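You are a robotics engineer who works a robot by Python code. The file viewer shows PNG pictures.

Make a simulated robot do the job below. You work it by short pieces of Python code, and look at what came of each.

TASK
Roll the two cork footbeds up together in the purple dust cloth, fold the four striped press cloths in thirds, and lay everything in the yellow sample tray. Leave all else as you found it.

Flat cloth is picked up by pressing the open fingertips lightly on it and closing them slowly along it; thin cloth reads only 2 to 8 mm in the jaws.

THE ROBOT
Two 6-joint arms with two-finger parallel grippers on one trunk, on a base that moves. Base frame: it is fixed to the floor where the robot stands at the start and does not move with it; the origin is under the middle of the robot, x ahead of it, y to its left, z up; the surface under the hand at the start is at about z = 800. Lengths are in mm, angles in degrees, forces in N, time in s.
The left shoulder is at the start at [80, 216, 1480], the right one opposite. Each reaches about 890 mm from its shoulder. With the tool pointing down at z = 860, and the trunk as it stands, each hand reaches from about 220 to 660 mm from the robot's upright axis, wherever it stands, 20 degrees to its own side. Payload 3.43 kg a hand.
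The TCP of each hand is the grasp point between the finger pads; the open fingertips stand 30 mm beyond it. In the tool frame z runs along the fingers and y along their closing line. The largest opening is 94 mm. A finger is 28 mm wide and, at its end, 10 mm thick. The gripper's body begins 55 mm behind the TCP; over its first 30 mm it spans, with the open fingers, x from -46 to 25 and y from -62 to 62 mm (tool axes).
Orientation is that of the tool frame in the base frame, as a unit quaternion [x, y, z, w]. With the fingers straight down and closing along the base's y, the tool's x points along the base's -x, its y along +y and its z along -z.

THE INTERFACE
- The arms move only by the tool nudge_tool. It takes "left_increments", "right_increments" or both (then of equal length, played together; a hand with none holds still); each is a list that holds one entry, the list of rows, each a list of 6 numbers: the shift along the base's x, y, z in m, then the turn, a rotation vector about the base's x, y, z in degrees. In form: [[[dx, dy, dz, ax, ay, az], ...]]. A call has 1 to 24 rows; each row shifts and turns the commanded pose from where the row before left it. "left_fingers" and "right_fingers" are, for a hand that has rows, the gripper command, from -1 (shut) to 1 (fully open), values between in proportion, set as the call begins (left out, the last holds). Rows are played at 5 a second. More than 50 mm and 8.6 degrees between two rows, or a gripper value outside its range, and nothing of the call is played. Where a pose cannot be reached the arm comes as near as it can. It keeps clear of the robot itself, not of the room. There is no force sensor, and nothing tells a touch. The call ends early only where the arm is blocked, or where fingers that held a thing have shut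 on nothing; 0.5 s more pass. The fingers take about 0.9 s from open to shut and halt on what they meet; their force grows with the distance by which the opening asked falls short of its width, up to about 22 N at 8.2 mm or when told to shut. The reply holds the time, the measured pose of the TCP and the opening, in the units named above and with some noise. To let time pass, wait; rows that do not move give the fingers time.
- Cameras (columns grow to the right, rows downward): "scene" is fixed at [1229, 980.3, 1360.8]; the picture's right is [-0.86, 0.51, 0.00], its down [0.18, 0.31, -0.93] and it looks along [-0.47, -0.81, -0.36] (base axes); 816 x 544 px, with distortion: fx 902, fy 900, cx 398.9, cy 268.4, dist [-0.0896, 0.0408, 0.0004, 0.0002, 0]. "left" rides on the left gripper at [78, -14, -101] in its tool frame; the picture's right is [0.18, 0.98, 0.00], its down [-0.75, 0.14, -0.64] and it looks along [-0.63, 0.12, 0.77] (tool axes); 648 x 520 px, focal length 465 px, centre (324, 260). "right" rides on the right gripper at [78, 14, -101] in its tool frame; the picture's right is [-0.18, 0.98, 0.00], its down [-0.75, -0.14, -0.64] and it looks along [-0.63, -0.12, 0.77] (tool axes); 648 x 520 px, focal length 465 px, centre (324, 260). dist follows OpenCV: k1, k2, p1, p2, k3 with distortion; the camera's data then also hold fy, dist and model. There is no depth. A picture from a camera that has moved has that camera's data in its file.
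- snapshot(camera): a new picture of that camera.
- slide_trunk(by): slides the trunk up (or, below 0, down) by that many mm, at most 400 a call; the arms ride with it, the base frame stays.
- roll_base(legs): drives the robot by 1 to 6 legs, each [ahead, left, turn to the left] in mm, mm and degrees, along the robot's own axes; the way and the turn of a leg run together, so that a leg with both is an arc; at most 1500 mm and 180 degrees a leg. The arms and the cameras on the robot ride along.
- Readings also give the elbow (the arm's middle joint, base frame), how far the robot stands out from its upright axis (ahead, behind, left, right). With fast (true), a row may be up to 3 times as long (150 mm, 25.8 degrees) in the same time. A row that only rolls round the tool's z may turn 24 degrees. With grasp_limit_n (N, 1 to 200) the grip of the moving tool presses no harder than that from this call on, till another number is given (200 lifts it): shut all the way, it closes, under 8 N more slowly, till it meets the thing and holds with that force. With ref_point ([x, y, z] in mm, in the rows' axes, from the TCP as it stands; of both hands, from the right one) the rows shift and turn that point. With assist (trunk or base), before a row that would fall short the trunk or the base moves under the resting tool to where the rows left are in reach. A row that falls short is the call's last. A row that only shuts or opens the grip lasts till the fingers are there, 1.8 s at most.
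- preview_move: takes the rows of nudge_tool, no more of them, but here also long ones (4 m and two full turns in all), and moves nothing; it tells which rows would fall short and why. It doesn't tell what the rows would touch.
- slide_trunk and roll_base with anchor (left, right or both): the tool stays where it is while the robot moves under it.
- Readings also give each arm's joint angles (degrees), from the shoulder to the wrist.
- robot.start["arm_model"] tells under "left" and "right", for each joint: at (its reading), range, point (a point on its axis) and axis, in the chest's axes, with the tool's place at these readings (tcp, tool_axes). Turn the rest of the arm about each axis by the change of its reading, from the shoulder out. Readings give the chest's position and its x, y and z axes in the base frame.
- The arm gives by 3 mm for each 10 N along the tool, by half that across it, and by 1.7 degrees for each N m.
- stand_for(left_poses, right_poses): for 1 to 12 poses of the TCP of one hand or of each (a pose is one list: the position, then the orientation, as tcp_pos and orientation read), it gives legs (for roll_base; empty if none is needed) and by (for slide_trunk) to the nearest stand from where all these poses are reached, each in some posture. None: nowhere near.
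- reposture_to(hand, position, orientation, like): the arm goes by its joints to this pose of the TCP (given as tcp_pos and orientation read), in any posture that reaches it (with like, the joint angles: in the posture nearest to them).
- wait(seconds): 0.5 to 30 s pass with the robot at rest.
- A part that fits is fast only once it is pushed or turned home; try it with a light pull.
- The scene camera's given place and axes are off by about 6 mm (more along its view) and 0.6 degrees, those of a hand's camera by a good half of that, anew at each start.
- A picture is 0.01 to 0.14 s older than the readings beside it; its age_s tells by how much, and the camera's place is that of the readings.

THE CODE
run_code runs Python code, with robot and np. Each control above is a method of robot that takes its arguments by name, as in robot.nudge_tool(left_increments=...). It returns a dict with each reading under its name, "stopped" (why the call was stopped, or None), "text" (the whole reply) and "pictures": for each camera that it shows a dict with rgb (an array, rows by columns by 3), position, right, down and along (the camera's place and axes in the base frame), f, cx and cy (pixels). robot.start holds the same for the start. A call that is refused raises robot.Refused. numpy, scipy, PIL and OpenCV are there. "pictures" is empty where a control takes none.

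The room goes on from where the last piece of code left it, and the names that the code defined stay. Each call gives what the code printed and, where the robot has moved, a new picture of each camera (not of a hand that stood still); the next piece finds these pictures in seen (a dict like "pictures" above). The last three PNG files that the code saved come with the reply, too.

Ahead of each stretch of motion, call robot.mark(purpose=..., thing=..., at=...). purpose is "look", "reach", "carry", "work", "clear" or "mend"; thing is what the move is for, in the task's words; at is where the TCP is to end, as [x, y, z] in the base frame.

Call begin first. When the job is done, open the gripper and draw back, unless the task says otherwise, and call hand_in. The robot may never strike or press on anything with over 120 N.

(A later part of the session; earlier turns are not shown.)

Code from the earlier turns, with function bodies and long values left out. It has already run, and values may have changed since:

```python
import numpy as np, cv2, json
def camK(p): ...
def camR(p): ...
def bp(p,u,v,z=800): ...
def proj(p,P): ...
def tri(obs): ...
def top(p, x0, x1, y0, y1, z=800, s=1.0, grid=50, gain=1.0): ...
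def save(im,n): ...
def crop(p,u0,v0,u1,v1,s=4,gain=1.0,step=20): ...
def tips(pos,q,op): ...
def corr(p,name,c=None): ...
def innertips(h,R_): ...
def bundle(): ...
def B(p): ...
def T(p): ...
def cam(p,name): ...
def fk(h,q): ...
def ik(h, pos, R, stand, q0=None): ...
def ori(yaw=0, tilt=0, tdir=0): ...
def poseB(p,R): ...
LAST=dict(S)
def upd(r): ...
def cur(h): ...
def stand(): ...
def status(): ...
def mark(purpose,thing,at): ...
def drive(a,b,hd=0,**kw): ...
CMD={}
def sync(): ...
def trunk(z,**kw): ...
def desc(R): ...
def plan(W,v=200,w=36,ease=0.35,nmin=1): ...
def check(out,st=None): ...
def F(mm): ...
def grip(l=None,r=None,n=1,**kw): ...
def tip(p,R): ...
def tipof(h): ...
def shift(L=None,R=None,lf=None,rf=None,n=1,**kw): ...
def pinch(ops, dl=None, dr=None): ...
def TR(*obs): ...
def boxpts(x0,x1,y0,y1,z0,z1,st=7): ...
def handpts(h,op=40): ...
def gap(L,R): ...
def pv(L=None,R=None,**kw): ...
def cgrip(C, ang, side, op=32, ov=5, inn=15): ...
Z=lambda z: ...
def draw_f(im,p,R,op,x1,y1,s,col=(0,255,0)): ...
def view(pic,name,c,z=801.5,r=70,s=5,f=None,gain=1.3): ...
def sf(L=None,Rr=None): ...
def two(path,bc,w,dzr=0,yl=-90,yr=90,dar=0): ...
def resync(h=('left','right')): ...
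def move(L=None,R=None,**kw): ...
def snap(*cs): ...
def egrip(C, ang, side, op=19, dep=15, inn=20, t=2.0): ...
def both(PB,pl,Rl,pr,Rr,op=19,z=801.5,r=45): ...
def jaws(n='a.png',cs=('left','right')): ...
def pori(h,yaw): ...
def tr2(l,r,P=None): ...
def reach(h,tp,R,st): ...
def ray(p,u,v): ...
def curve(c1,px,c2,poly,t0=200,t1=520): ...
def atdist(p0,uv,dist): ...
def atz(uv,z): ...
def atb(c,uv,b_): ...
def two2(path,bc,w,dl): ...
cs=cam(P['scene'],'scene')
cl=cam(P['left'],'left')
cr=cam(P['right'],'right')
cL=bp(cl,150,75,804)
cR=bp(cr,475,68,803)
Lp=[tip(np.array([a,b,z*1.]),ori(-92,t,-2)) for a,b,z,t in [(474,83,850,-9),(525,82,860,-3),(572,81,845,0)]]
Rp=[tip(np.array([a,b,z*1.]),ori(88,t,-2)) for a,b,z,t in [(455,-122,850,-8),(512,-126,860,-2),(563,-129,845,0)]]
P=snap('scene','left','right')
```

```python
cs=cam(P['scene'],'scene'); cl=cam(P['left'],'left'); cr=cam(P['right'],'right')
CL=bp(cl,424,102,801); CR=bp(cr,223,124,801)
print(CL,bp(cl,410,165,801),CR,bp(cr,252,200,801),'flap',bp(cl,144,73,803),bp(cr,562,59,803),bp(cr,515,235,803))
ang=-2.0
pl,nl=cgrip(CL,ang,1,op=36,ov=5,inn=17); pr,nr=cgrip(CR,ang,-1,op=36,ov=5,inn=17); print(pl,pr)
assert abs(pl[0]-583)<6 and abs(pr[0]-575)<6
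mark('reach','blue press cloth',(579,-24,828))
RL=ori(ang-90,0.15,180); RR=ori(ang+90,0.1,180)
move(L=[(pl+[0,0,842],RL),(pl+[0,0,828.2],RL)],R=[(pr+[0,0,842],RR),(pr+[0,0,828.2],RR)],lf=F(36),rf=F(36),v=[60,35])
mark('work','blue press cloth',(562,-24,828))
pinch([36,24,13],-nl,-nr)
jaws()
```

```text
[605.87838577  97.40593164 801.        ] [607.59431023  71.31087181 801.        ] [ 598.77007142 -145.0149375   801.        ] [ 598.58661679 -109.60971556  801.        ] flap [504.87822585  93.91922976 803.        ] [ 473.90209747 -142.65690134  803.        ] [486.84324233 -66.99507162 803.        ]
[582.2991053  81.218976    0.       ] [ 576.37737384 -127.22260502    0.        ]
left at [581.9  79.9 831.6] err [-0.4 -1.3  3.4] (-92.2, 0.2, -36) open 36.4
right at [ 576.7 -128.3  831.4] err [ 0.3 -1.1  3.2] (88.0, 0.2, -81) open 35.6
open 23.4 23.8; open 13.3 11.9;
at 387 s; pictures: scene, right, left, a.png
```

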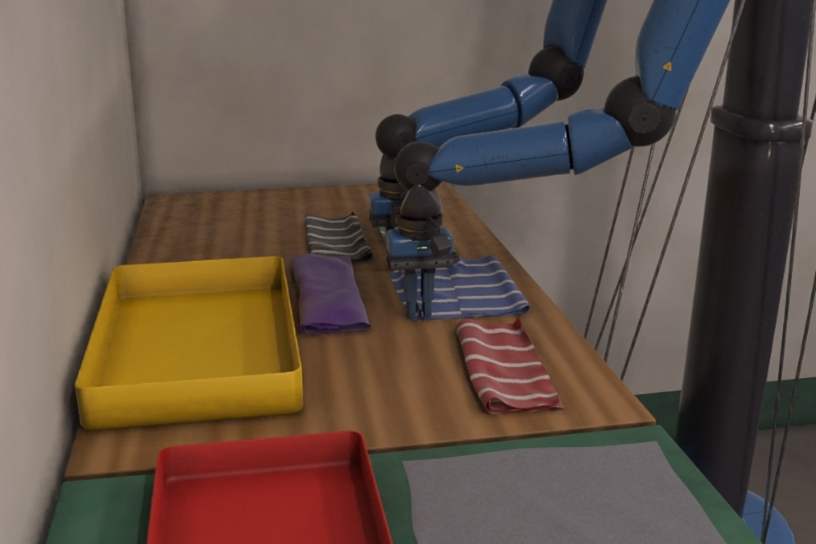

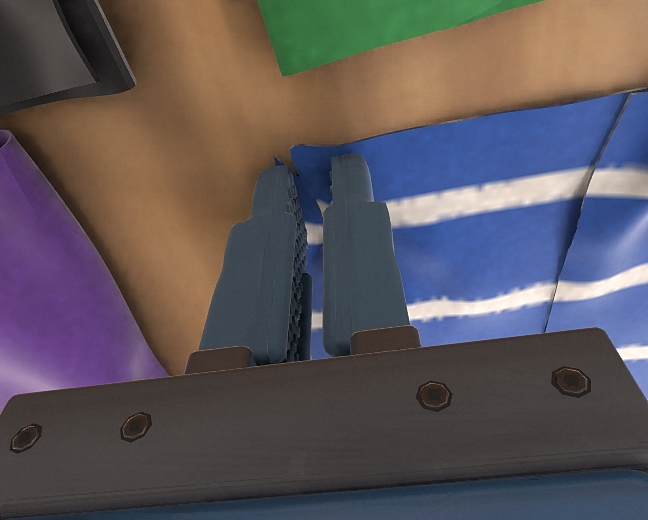

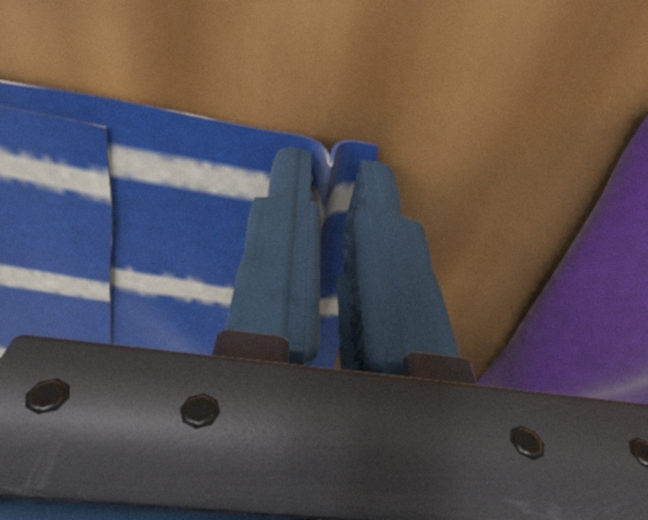

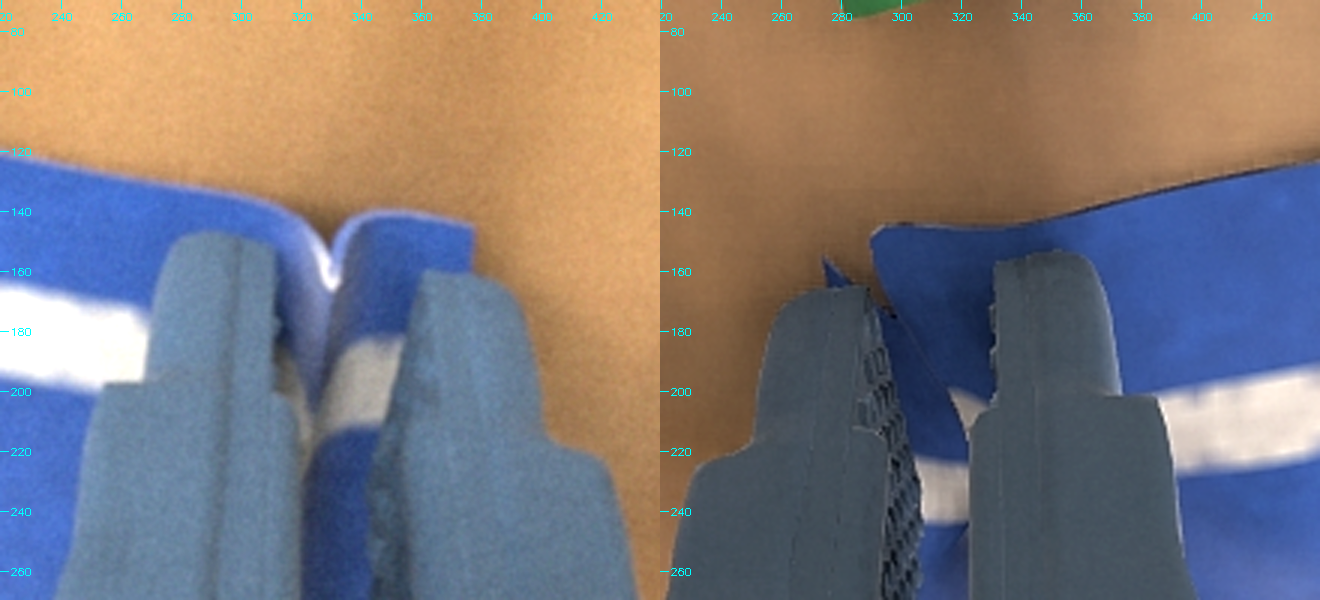

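```python
pinch([13,0],-nl,-nr)
status()
assert 1.9<LAST['right_opening']<5 and 1.9<LAST['left_opening']<5
mark('work','blue press cloth',(432,-20,854))
Lp=[tip(np.array([a,b,z*1.]),ori(-92,t,-2)) for a,b,z,t in [(558,81,824,2),(538,82,845,6),(509,83,853,10),(481,84,846,13),(460,85,833,15),(452,85,825,15)]]
Rp=[tip(np.array([a,b,z*1.]),ori(88,t,-2)) for a,b,z,t in [(551,-126,826,2),(528,-125,851,6),(494,-124,861,10),(460,-122,852,13),(437,-121,835,15),(429,-121,825,15)]]
move(L=Lp,R=Rp,v=[60,80,90,90,70,45])
P=snap('scene','left','right')
save(crop(P['scene'],380,200,580,360,5,gain=1.4),'s.png')
```

```text
open 2.5 2.9; 
left [566.4  80.1 831.7] (-92.4, 0.6, -14) open 2.5 q [-17.6, 10.4, 0.0, 70.1, 0.0, -79.9, -74.5]
right [ 562.4 -127.2  831.5] (88.0, 0.2, 99) open 2.9 q [-14.4, 9.1, 0.0, 71.8, 0.1, -80.9, -73.9]
stand [  94.1   -9.3   -0.2 1475.3] clock 388.6
left at [443.8  84.6 854. ] err [-0.5 -0.6  0. ] (-92.1, 14.8, -3) open 2.5
right at [ 421.4 -121.4  853.3] err [ 0.2 -0.7 -0.7] (88.0, 14.5, -3) open 1.8
at 392 s; pictures: scene, right, left, s.png
```

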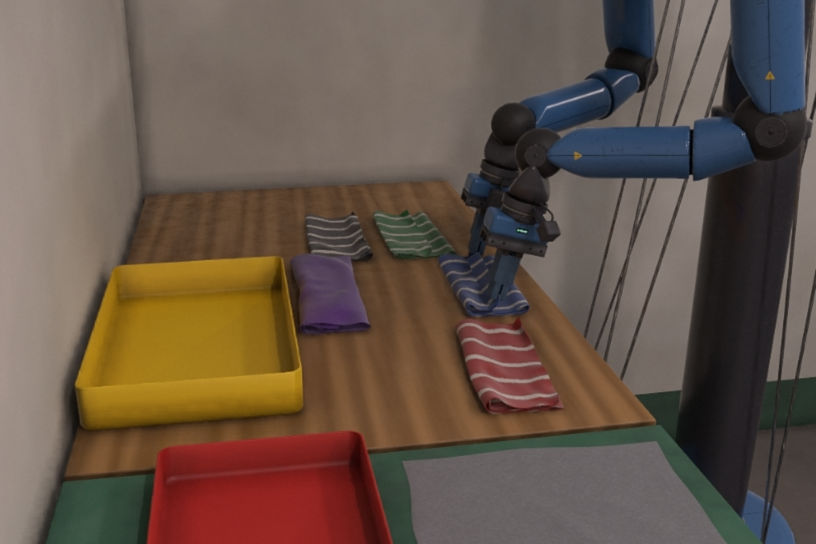

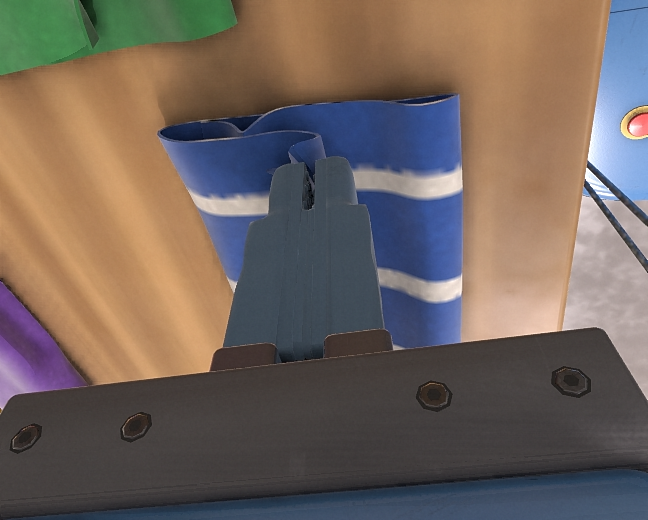

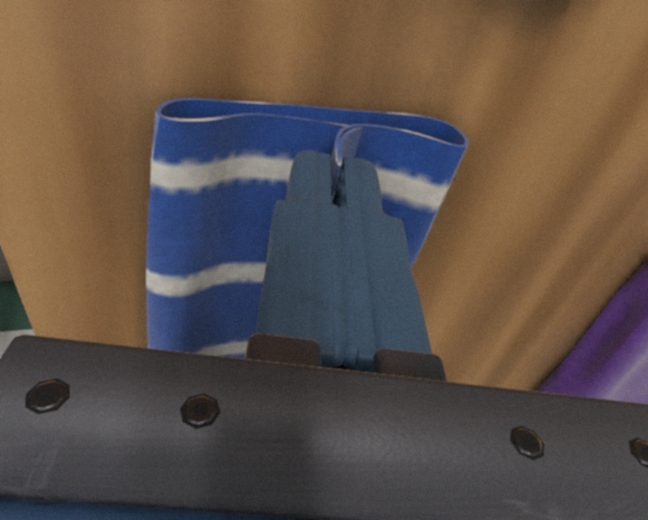

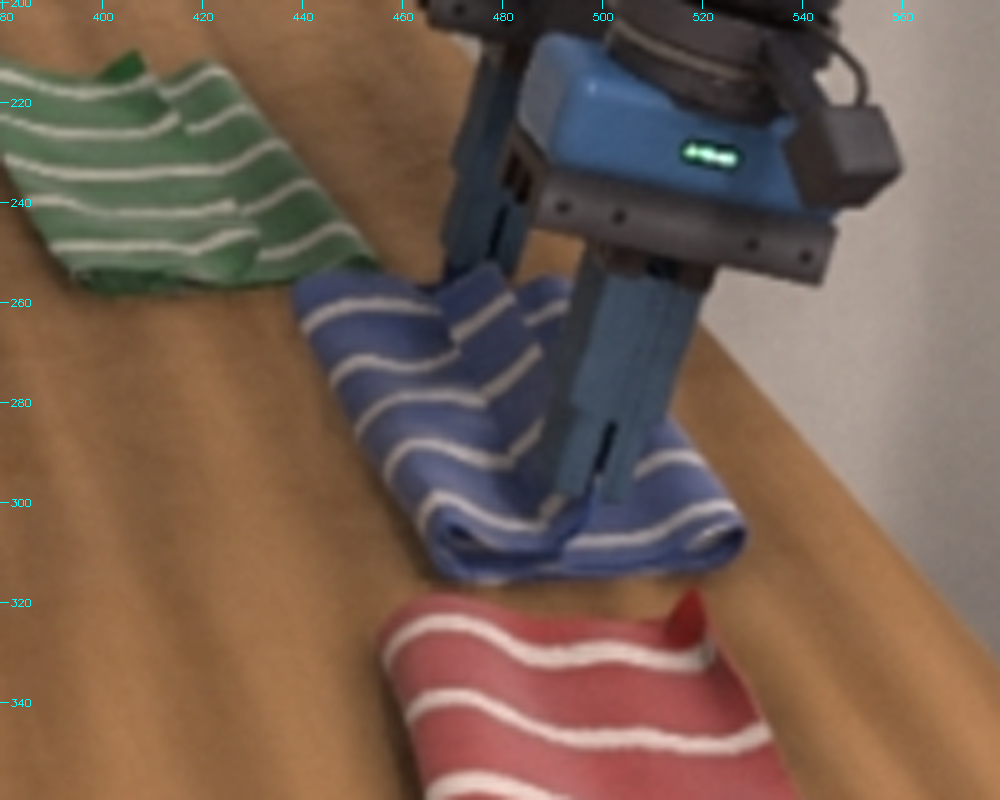

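```python
cl=cam(P['left'],'left'); cr=cam(P['right'],'right')
print('L c1',bp(cl,156,110,805),'c2',bp(cl,468,143,808),'R c1',bp(cr,460,95,803),'c2',bp(cr,157,133,808))
mark('clear','blue press cloth',(438,-20,857))
move(L=[tip(np.array([453,85,826.]),ori(-92,4,-2))],R=[tip(np.array([430,-121,826.]),ori(88,4,-2))],lf=F(64),rf=F(64),v=20,nmin=4)
P=snap('scene','left','right')
save(crop(P['scene'],400,220,560,340,6,gain=1.4),'s.png')
```

```text
L c1 [401.93653323 101.33386905 805.        ] c2 [508.04950046  93.98480614 808.        ] R c1 [ 385.4083781  -142.31040327  803.        ] c2 [ 491.69757865 -142.96937271  808.        ]
left at [450.6  84.2 856.1] err [-0.3 -0.9  0.2] (-92.1, 4.0, -3) open 64.1
right at [ 428.5 -122.3  854.7] err [ 0.5 -1.4 -1.2] (87.9, 4.0, -5) open 64.1
at 394 s; pictures: scene, right, left, s.png
```

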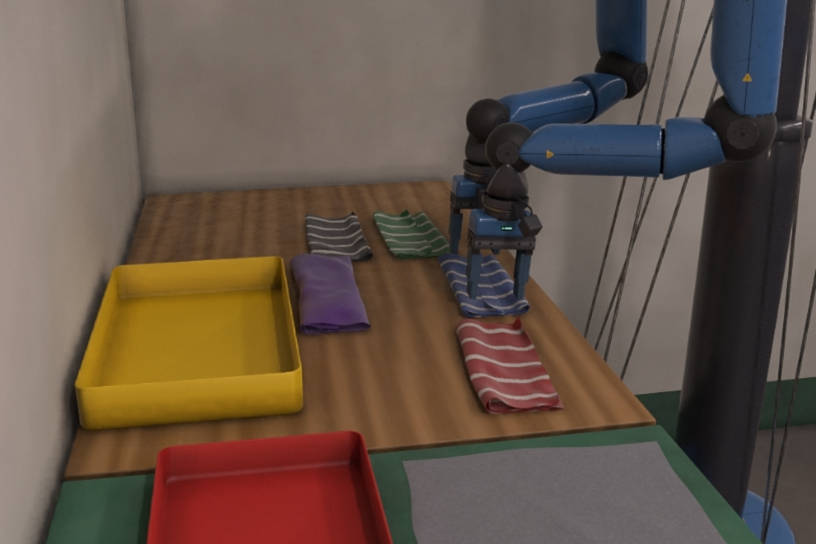

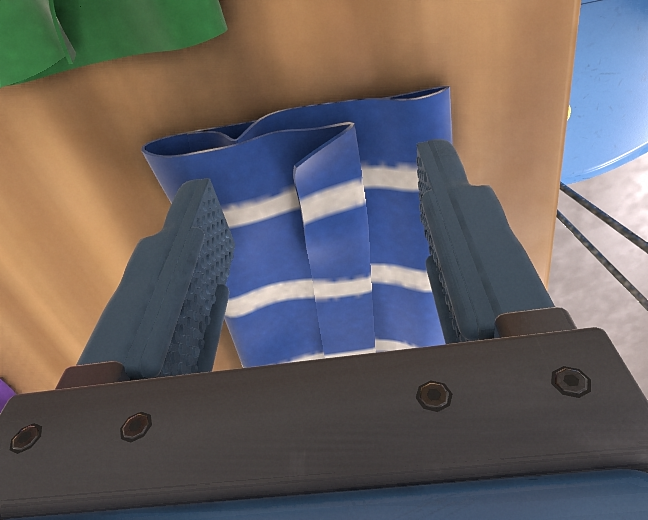

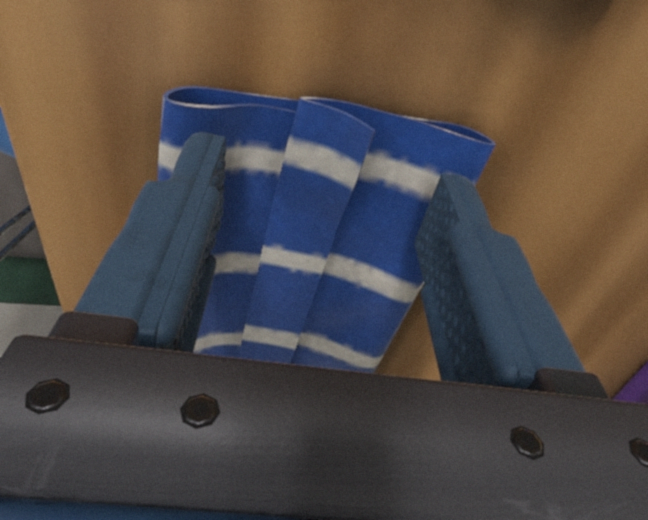

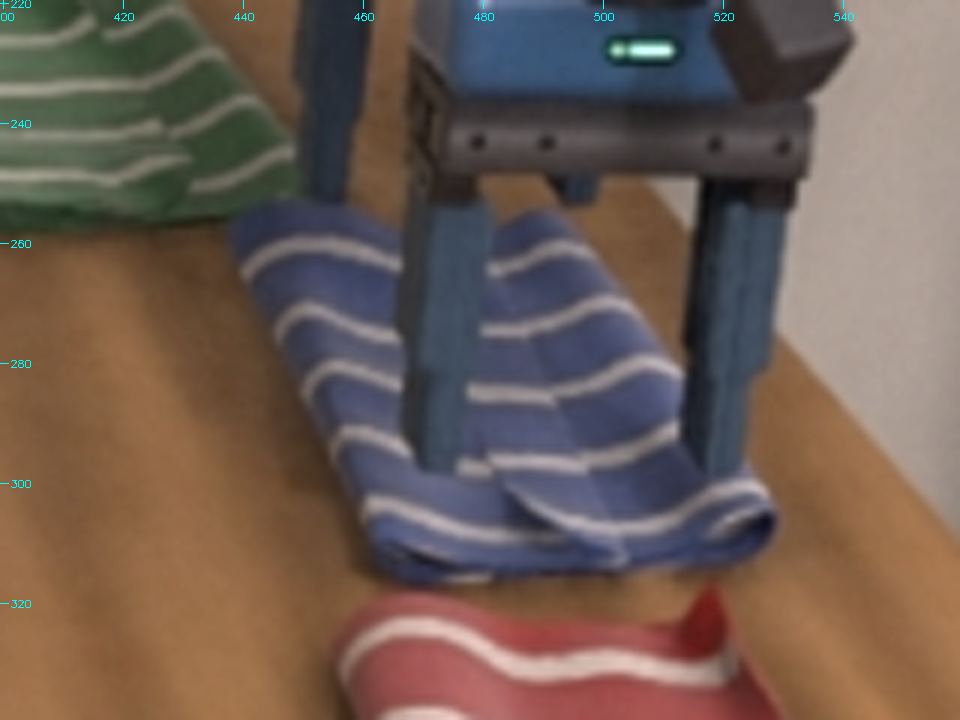

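```python
cs=cam(P['scene'],'scene'); cl=cam(P['left'],'left'); cr=cam(P['right'],'right')
eL=bp(cl,358,175,811); fL=bp(cl,286,150,805); eR=bp(cr,301,212,809); fR=bp(cr,363,194,805)
print(eL,fL,eR,fR)
mark('work','blue press cloth',(370,-20,866))
def sweep(f,b,yaw):
    return [tip(np.array([f+da-31.9,b,z+2.8]),ori(yaw,-5,-4)) for da,z in [(32.5,807),(21.5,805.8),(13.5,810.3),(0.5,816),(-19.5,820),(-32,835)]]
move(L=sweep(fL[0],86,-94),R=sweep(fR[0],-122,86),v=[55,30,35,45,55,65])
P=snap('scene','left','right')
save(crop(P['scene'],400,220,580,350,5.5,gain=1.4),'s.png')
```

```text
[464.75197778  83.41166089 811.        ] [439.65815231  86.97227735 805.        ] [ 442.5031559  -108.09930661  809.        ] [ 418.88212293 -109.38752435  805.        ]
left at [377.5  85.  868. ] err [-0.8 -0.8  0.3] (-94.1, 4.9, 178) open 64.1
right at [ 357.9 -122.9  866.8] err [ 0.3 -0.8 -0.9] (86.2, 5.1, 177) open 64.1
at 396 s; pictures: scene, right, left, s.png
```

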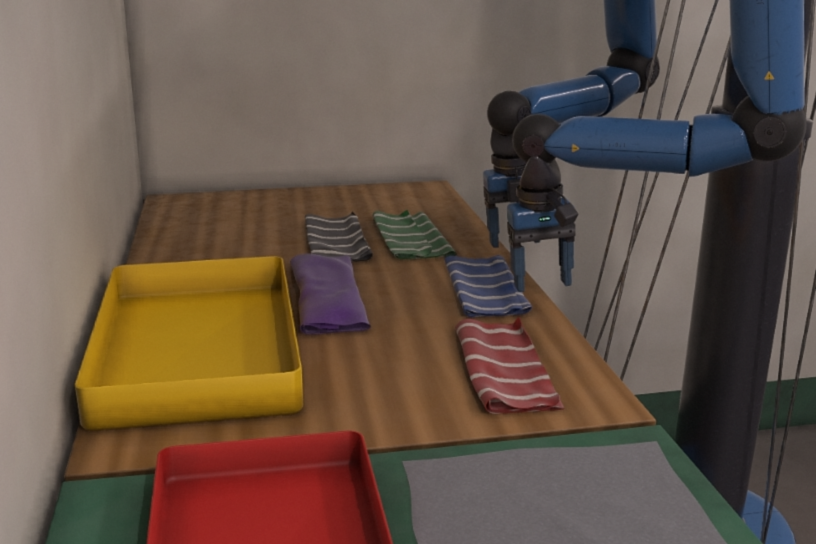

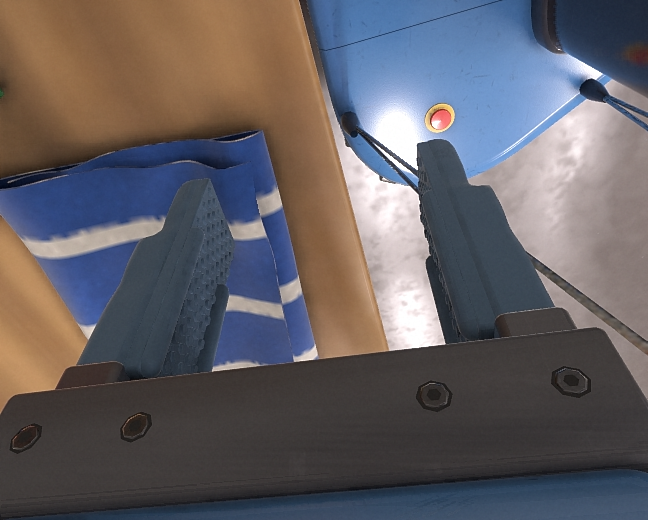

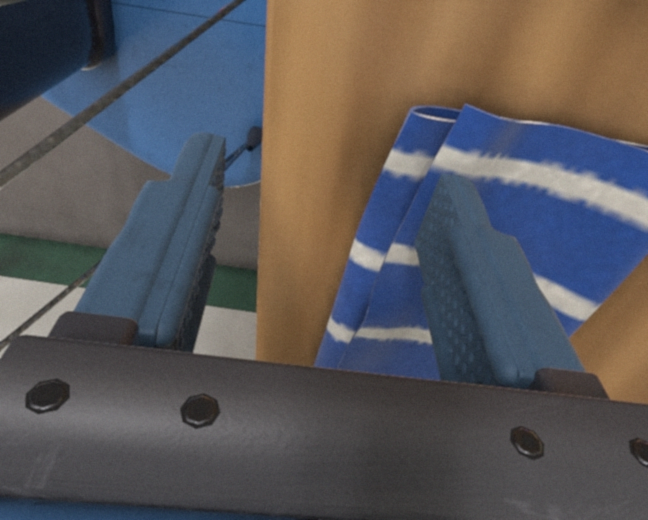

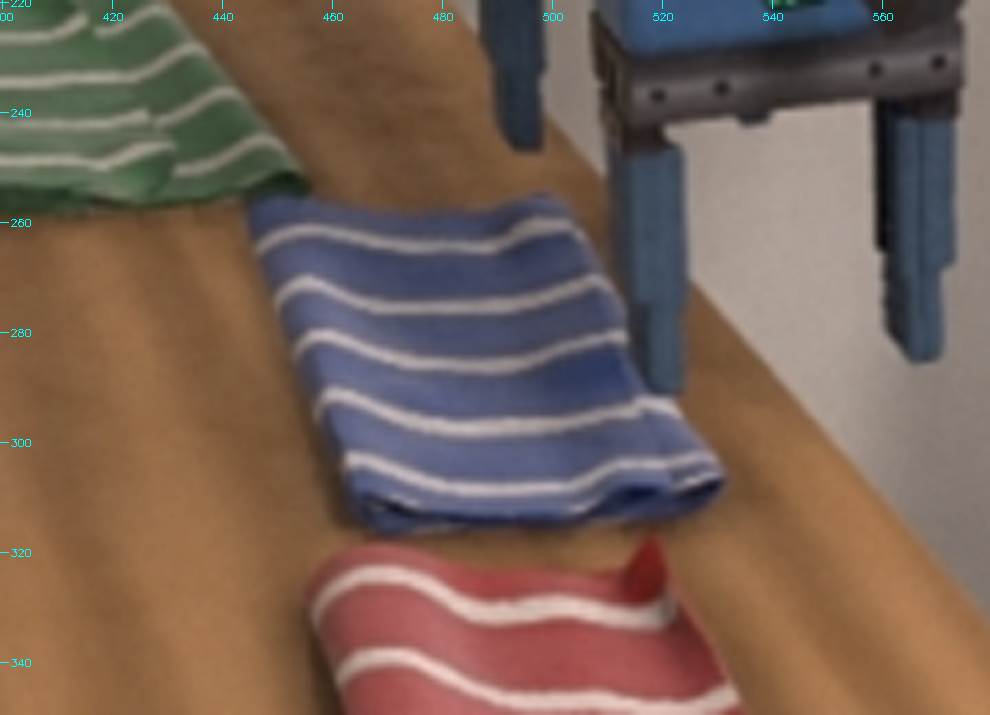

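```python
save(crop(P['scene'],60,240,400,440,3,gain=1.3),'s.png')
def reachT(h,p,R,st):
    r_=ik(h,np.array(p,float),R,st); return round(float(r_[1]),1),np.round(r_[0]).astype(int).tolist(),'elbow z',int(r_[2][2][2])
for cz in (1400,1340,1300,1260):
    st=(225,40,0,cz)
    print(cz,'pick',reachT('left',(701,-21,838),ori(-90),st),'lift',reachT('left',(780,60,955),ori(-90),st))
    print('    mid',reachT('left',(885,150,905),ori(-90),st),'end',[reachT('left',(968,150,843),ori(-90,t,0),st)[:2] for t in (0,6,12)])
    print('    pack',reachT('left',(843,165,833),ori(0),st),reachT('right',(843,20,833),ori(0),st))
print(robot.stand_for(left_poses=[poseB(np.array([968,150,843.]),ori(-90,6,0))]))
```

```text
1400 pick (0.0, [-35, 21, 70, 0, -91, -55], 'elbow z', 1075) lift (0.0, [-22, 28, 81, 0, -108, -68], 'elbow z', 1096)
    mid (0.0, [-10, 43, 45, 0, -88, -80], 'elbow z', 1160) end [(56.6, [-9, 55, 12, 0, -57, -81]), (44.0, [-9, 54, 12, -1, -53, -80]), (31.9, [-10, 54, 13, -2, -49, -79])]
    pack (0.0, [-10, 35, 46, 0, -81, 10], 'elbow z', 1124) (0.0, [-20, 45, 28, 0, -73, 20], 'elbow z', 1167)
1340 pick (0.0, [-35, 21, 81, 0, -102, -55], 'elbow z', 1015) lift (9.7, [-22, 30, 87, 0, -115, -68], 'elbow z', 1043)
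    mid (0.0, [-10, 42, 57, 0, -99, -80], 'elbow z', 1096) end [(35.8, [-9, 60, 12, 0, -65, -81]), (22.3, [-9, 59, 12, -1, -62, -80]), (9.3, [-10, 59, 12, -2, -58, -79])]
    pack (0.0, [-10, 33, 61, 0, -94, 10], 'elbow z', 1054) (0.0, [-20, 39, 50, 0, -89, 20], 'elbow z', 1080)
1300 pick (0.0, [-35, 22, 86, 0, -108, -55], 'elbow z', 978) lift (32.4, [-22, 30, 92, 0, -115, -68], 'elbow z', 1004)
    mid (0.0, [-10, 43, 63, 0, -106, -80], 'elbow z', 1060) end [(24.3, [-9, 63, 12, 0, -71, -81]), (10.4, [-9, 63, 13, -1, -67, -80]), (0.0, [-10, 56, 25, -2, -69, -80])]
    pack (0.0, [-10, 33, 68, 0, -101, 10], 'elbow z', 1015) (0.0, [-20, 38, 58, 0, -97, 20], 'elbow z', 1038)
1260 pick (0.0, [-35, 24, 91, 0, -115, -55], 'elbow z', 943) lift (53.9, [-22, 31, 96, 0, -115, -68], 'elbow z', 967)
    mid (0.0, [-10, 45, 67, 0, -111, -80], 'elbow z', 1028) end [(14.6, [-9, 66, 12, 0, -76, -81]), (0.4, [-9, 66, 12, -1, -72, -80]), (0.0, [-10, 53, 39, -2, -80, -80])]
    pack (0.0, [-10, 34, 74, 0, -107, 10], 'elbow z', 979) (0.0, [-20, 39, 65, 0, -103, 20], 'elbow z', 1000)
{'stopped': None, 'text': 'legs: [[75.0, 75.0, 0.0], [0.0, 0.0, -60.0]]\nby: -300.0', 'legs': [[75.0, 75.0, 0.0], [0.0, 0.0, -60.0]], 'by': -300.0, 'pictures': {}}
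at 396 s; pictures: scene, s.png
```

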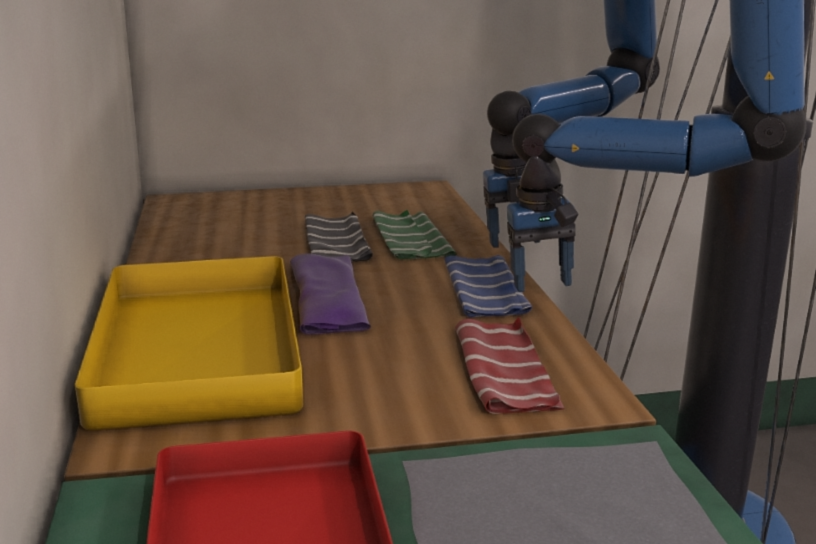

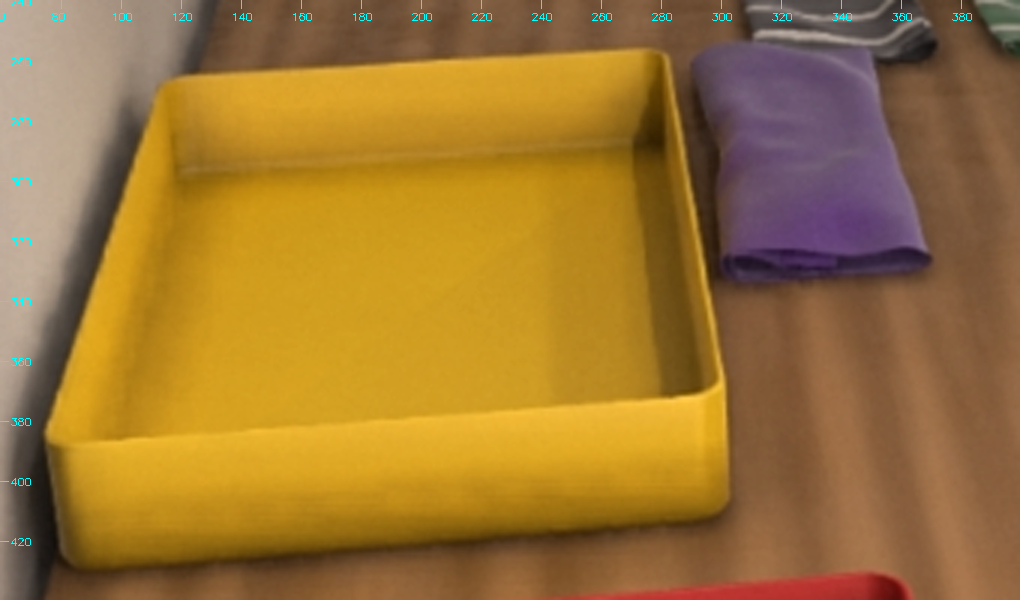

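```python
cs=cam(P['scene'],'scene'); cl=cam(P['left'],'left'); cr=cam(P['right'],'right')
TR((P,'left',253,135),(P,'right',350,122))
print(LAST['text'][-900:])
save(crop(P['scene'],560,0,816,544,2,gain=1.6),'s.png')
```

```text
[315.3 -26.9 574.3] [array([16.9,  4.2]), array([17.4, -1.2])]
clock: 396.2
left_tcp_pos: [384.0, -47.9, 868.0]
left_orientation: [0.837, 0.545, -0.025, -0.035]
left_opening: 64.1
left_joint angles: [-28.8, -16.3, 0.0, 104.9, 2.2, -92.9, -65.0]
left_elbow: [192.0, 184.0, 1117.0]
right_tcp_pos: [295.1, -236.9, 866.8]
right_orientation: [-0.547, 0.836, 0.037, -0.025]
right_opening: 64.1
right_joint angles: [-26.9, -20.0, 0.0, 107.5, 2.5, -91.9, -59.6]
right_elbow: [-1.0, -281.0, 1122.0]
left joints allow a turn about the tool's z of: [100.0, -230.0]
right joints allow a turn about the tool's z of: [230.0, -110.0]
trunk travel left (down, up): [-807.0, 33.0]
robot x, y, heading: [84.1, -39.3, -20.0]
stands out: [360.0, 390.0, 370.0, 370.0]
chest position: [86.1, -40.9, 1475.3]
chest axes: [[0.9393, -0.3431, 0.0001], [0.3431, 0.9393, 0.0], [-0.0001, 0.0, 1.0]]
at 396 s; pictures: s.png
```

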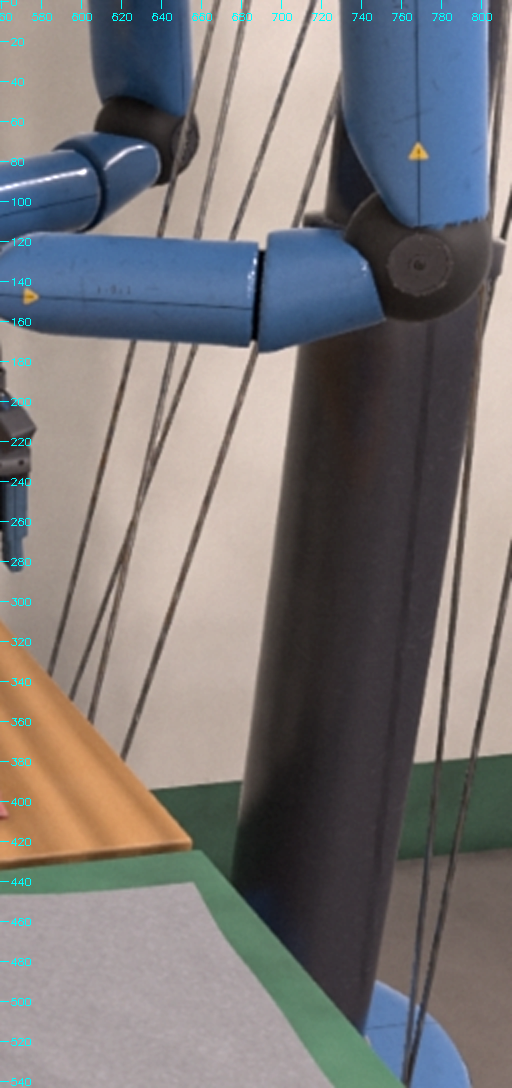

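```python
mark('reach','purple roll',(701,-21,839))
W=dict(L=[tip(np.array([440,40,880.]),ori(-92)),tip(np.array([574,-70,955.]),ori(-90,4,0))],R=[tip(np.array([385,-180,900.]),ori(65,8,0)),tip(np.array([460,-300,1040.]),ori(10,25,0))])
pv(**W); move(**W,lf=1,rf=F(42),v=190,w=42)
drive(222,40,0)
trunk(1400)
Pr=snap('scene','left','right'); status()
```

```text
rows 14 gaps [108, 109, 110, 112, 114, 115, 115, 116, 117, 120, 121, 122, 124, 126, 127] 127
min b {'left': -120, 'right': -365}
every row is in reach
left at [572.3 -71.  985.4] err [ 0.4 -1.   0.5] (-90.1, 4.0, 2) open 94.0
right at [ 447.6 -301.1 1066.7] err [ 0.2 -1.1 -0.5] (10.0, 24.8, 1) open 42.1
left [705.3 -22.  910.5] (-90.0, 4.1, 1) open 94.0 q [-35.7, 19.4, 0.0, 85.4, -2.5, -101.4, -54.8]
right [ 581.1 -252.7  991.3] (10.2, 24.8, 1) open 42.1 q [22.0, -19.9, 0.0, 140.8, 9.5, -97.8, -29.1]
stand [ 228.    38.7   -0.1 1399.6] clock 402.5
at 402 s; pictures: scene, right, left
```

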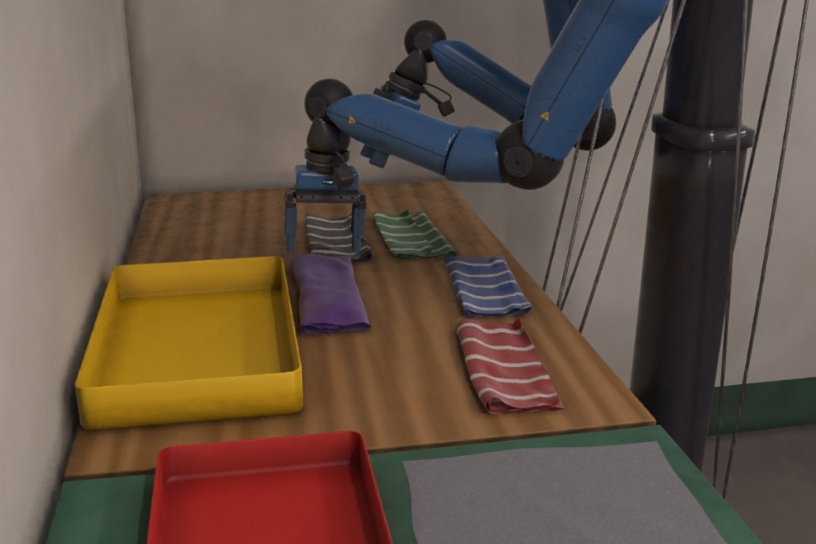

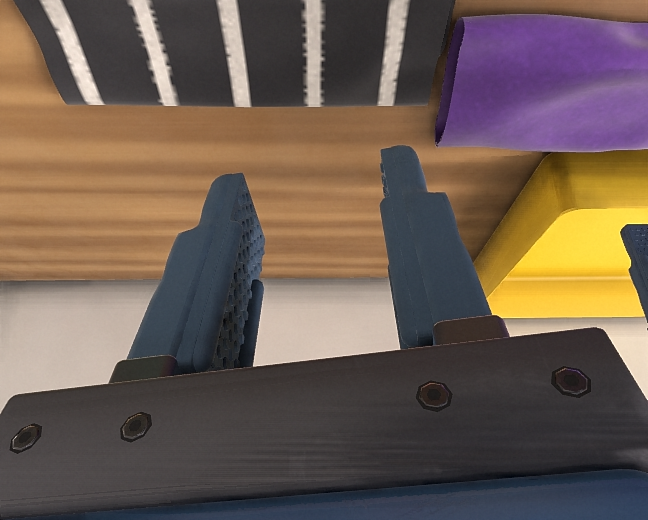

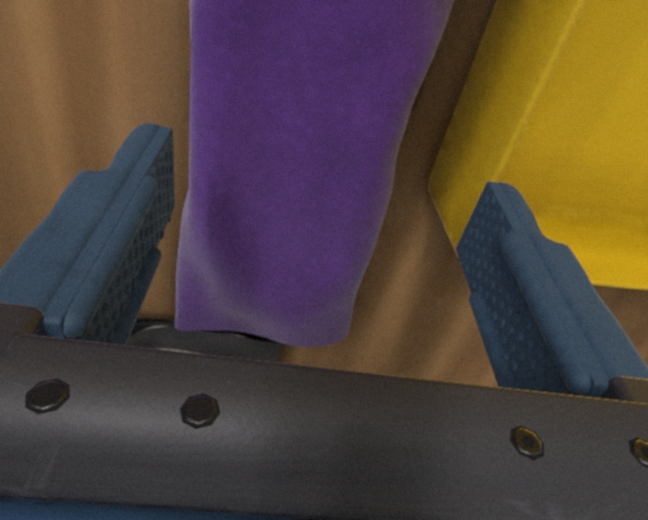

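```python
print(LAST['stopped'])
cl=cam(Pr['left'],'left')
for z in (805,820,835):
    print(z,'near',[np.round(bp(cl,*uv,z)[:2]).tolist() for uv in ((189,20),(189,110),(188,190),(177,280))],'far',[np.round(bp(cl,*uv,z)[:2]).tolist() for uv in ((445,20),(411,110),(393,190),(362,280))])
print('tray foot',bp(cl,495,0,800),bp(cl,429,185,800),'rim',bp(cl,578,10,856),bp(cl,488,175,856))
save(top(cl,620,800,-200,80,z=820,s=3.5,grid=20),'a.png')
```

```text
None
805 near [[655.0, 2.0], [654.0, -35.0], [654.0, -76.0], [648.0, -137.0]] far [[754.0, 18.0], [752.0, -19.0], [755.0, -61.0], [754.0, -124.0]]
820 near [[657.0, 6.0], [657.0, -28.0], [656.0, -66.0], [650.0, -123.0]] far [[749.0, 21.0], [746.0, -14.0], [750.0, -53.0], [749.0, -111.0]]
835 near [[659.0, 10.0], [659.0, -21.0], [658.0, -56.0], [653.0, -108.0]] far [[743.0, 24.0], [741.0, -8.0], [744.0, -44.0], [743.0, -98.0]]
tray foot [773.30083512  28.00001444 800.        ] [774.96556582 -58.68977018 800.        ] rim [774.99776222  37.00098725 856.        ] [770.92593797 -20.40068967 856.        ]
at 402 s; pictures: a.png
```

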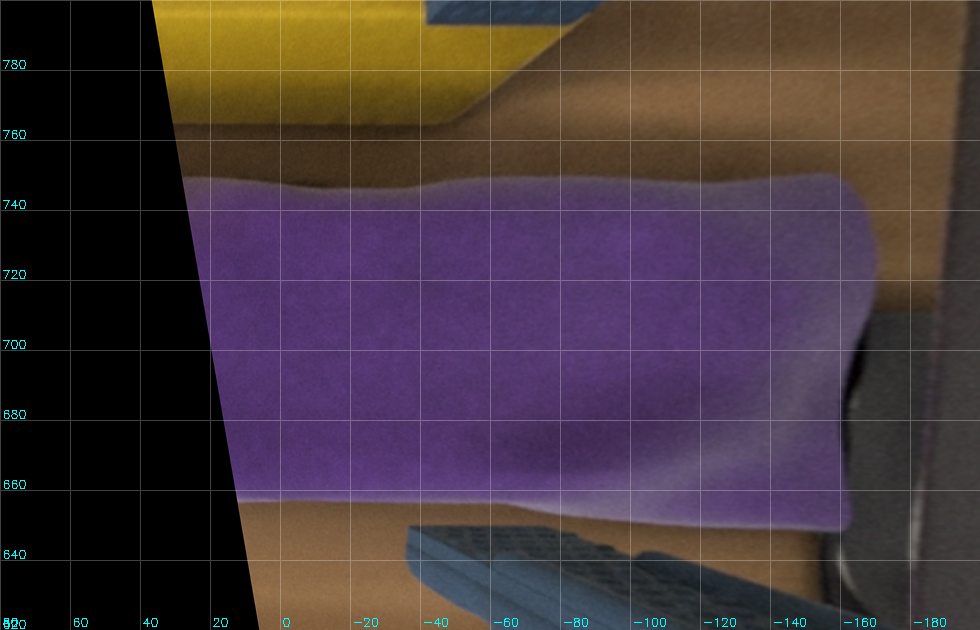

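```python
RL=ori(-90,4,0)
move(L=[tip(np.array([700.5,-21,865.]),RL),tip(np.array([700.5,-21,809.]),RL)],v=[80,70])
grip(l=-1,grasp_limit_n=16)
status()
P=snap('scene','left'); save(crop(P['scene'],250,200,410,350,5,gain=1.4),'s.png')
```

```text
left at [696.5 -19.8 838.1] err [-1.9  1.2 -0.8] (-90.1, 4.1, 1) open 94.0
open 75.2 42.1
left [696.3 -19.8 839. ] (-90.0, 4.3, 1) open 75.2 q [-36.2, 17.4, 0.0, 75.4, -2.6, -89.4, -53.8]
right [ 580.6 -252.7  990.9] (10.2, 24.8, 1) open 42.1 q [22.0, -19.9, 0.0, 140.7, 9.5, -97.7, -29.1]
stand [ 227.6   38.7   -0.1 1399.7] clock 407.1
at 407 s; pictures: scene, left, s.png
```

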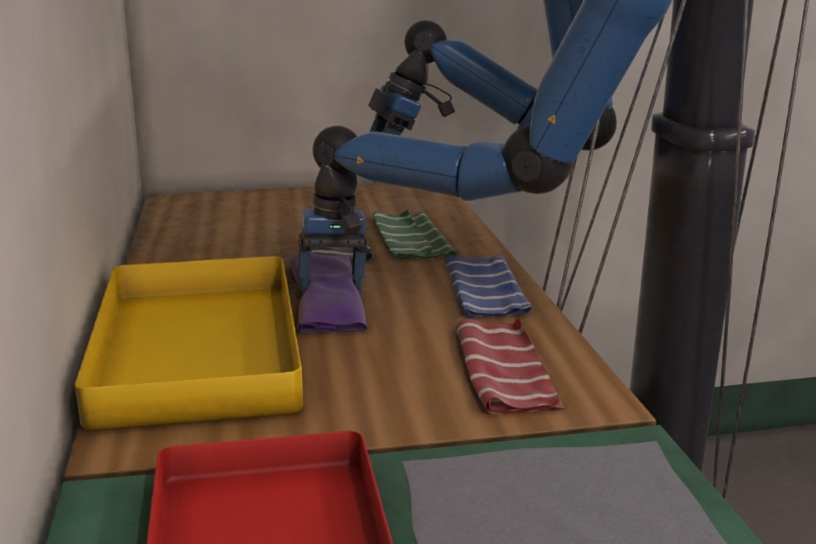

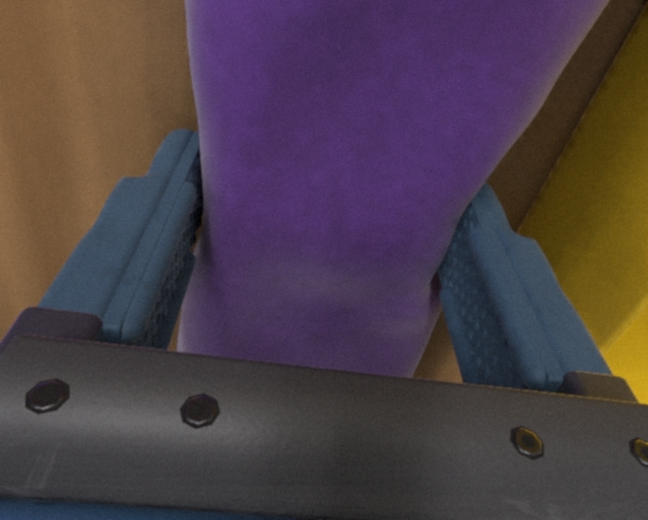

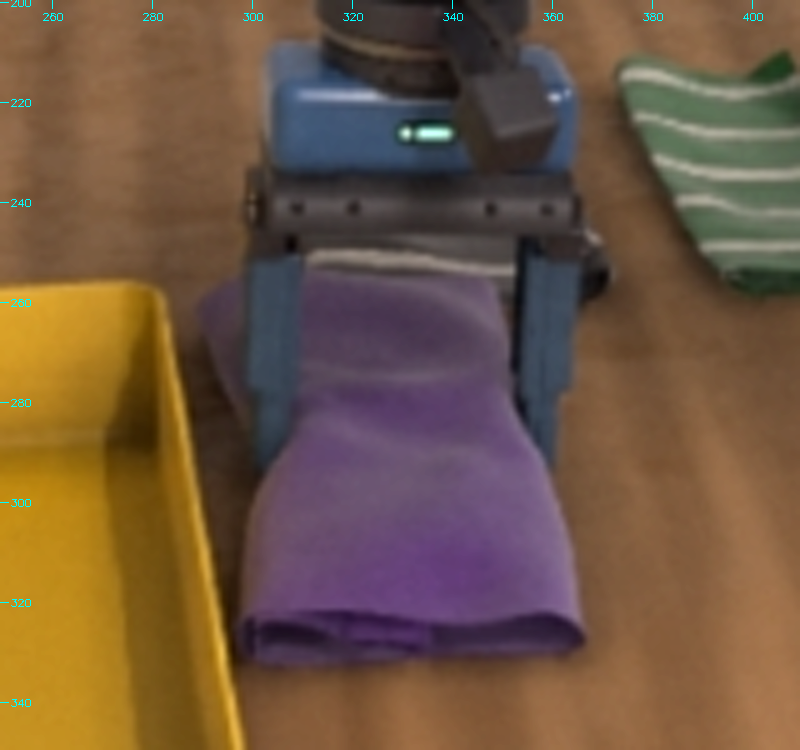

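```python
mark('carry','purple roll',(966,150,845))
W=dict(L=[(np.array([692,-18,890.]),RL),(np.array([715,20,965.]),RL),(np.array([800,105,990.]),RL),(np.array([872,150,992.]),ori(-90,5,0))])
pv(**W); move(**W,v=[90,130,140,110])
P=snap('scene','left'); save(crop(P['scene'],100,150,380,400,3.5,gain=1.4),'s.png')
```

```text
rows 11 gaps [131, 131, 132, 132, 154, 179, 212, 251, 287, 322, 349, 358] 358
min b {'left': -71}
every row is in reach
STOPPED stopped in row 7 (left hand): the held thing left the tool; the commanded pose is now the measured one
clock: 408.8
left_tcp_pos: [665.6, -231.7, 949.4]
left_orientation: [0.818, 0.574, 0.019, 0.03]
left_opening: 53.3
left_joint angles: [-32.6, 18.0, 0.0, 94.6, -2.2, -109.1, -58.0]
left_elbow: [465.0, 18.0, 1067.0]
right_tcp_pos: [461.0, -434.3, 990.8]
right_orientation: [0.082, 0.973, -0.053, 0.208]
right_opening: 42.1
right_joint angles: [22.0, -19.9, 0.0, 140.7, 9.5, -97.7, -29.1]
right_elbow: [163.0, -211.0, 1047.0]
left joints allow a turn about the tool's z of: [110.0, -230.0]
trunk travel left (down, up): [-731.0, 109.0]
robot x, y, heading: [227.7, -41.8, -19.9]
stands out: [520.0, 400.0, 350.0, 350.0]
chest position: [227.7, -40.5, 1399.7]
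chest axes: [[0.9399, -0.3415, -0.0004], [0.3415, 0.9399, -0.0002], [0.0004, 0.0, 1.0]]
stopped in row 7 (left hand): the held thing left the tool; the commanded pose is now the measured one
Traceback (most recent call last):
  File "code176", line 3, in <module>
    pv(**W); move(**W,v=[90,130,140,110])
             ~~~~^^^^^^^^^^^^^^^^^^^^^^^^
  File "code56", line 17, in move
    r=_move(L=L,R=R,**kw)
  File "code10", line 58, in move
    print(r['text']); sync(); raise RuntimeError('stopped')
                              ^^^^^^^^^^^^^^^^^^^^^^^^^^^^^
RuntimeError: stopped
at 409 s; pictures: scene, left
```

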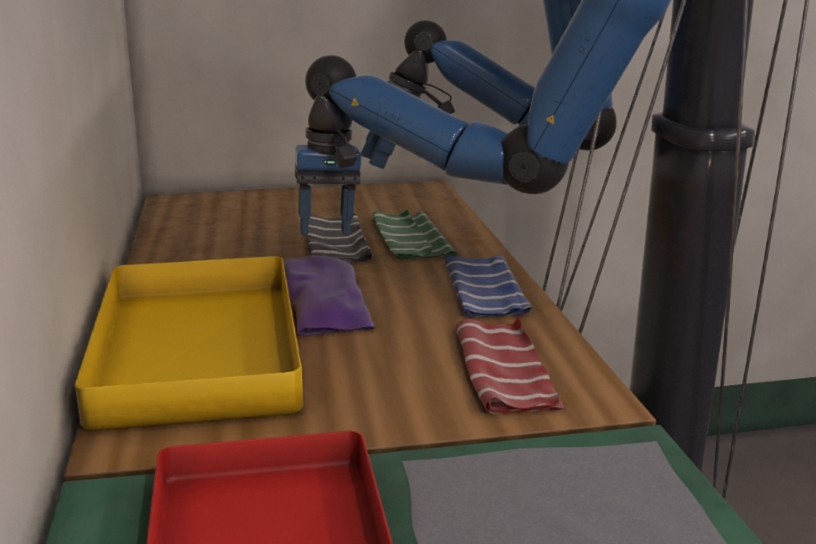

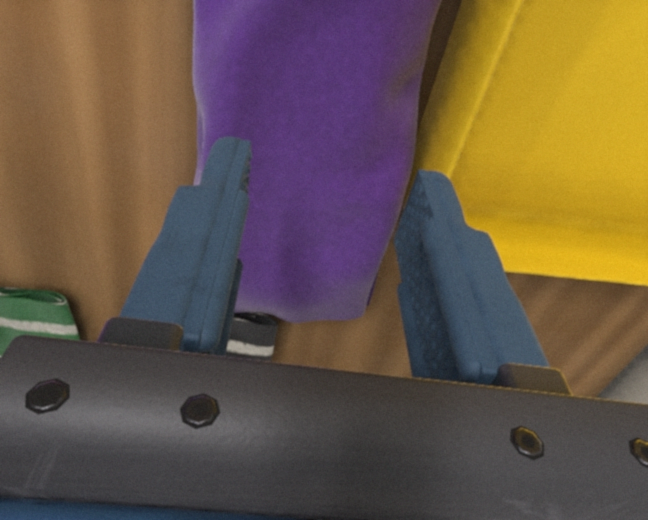

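```python
status()
Pr2=snap('scene','left','right'); P=Pr2
cs=cam(P['scene'],'scene'); cl=cam(P['left'],'left'); cr=cam(P['right'],'right')
save(crop(P['scene'],270,235,390,345,9,gain=1.9),'s.png')
save(top(cl,610,800,-200,100,z=815,s=3.4,grid=20,gain=1.7),'a.png')
save(crop(P['right'],400,0,648,200,4,gain=1.3),'b.png')
```

```text
left [704.7   7.5 949.4] (-90.1, 4.1, -3) open 53.3 q [-32.6, 18.0, 0.0, 94.6, -2.2, -109.1, -58.0]
right [ 580.9 -252.5  990.8] (10.2, 24.8, 1) open 42.1 q [22.0, -19.9, 0.0, 140.7, 9.5, -97.7, -29.1]
stand [ 228.    39.    -0.1 1399.7] clock 408.8
at 410 s; pictures: s.png, a.png, b.png
```

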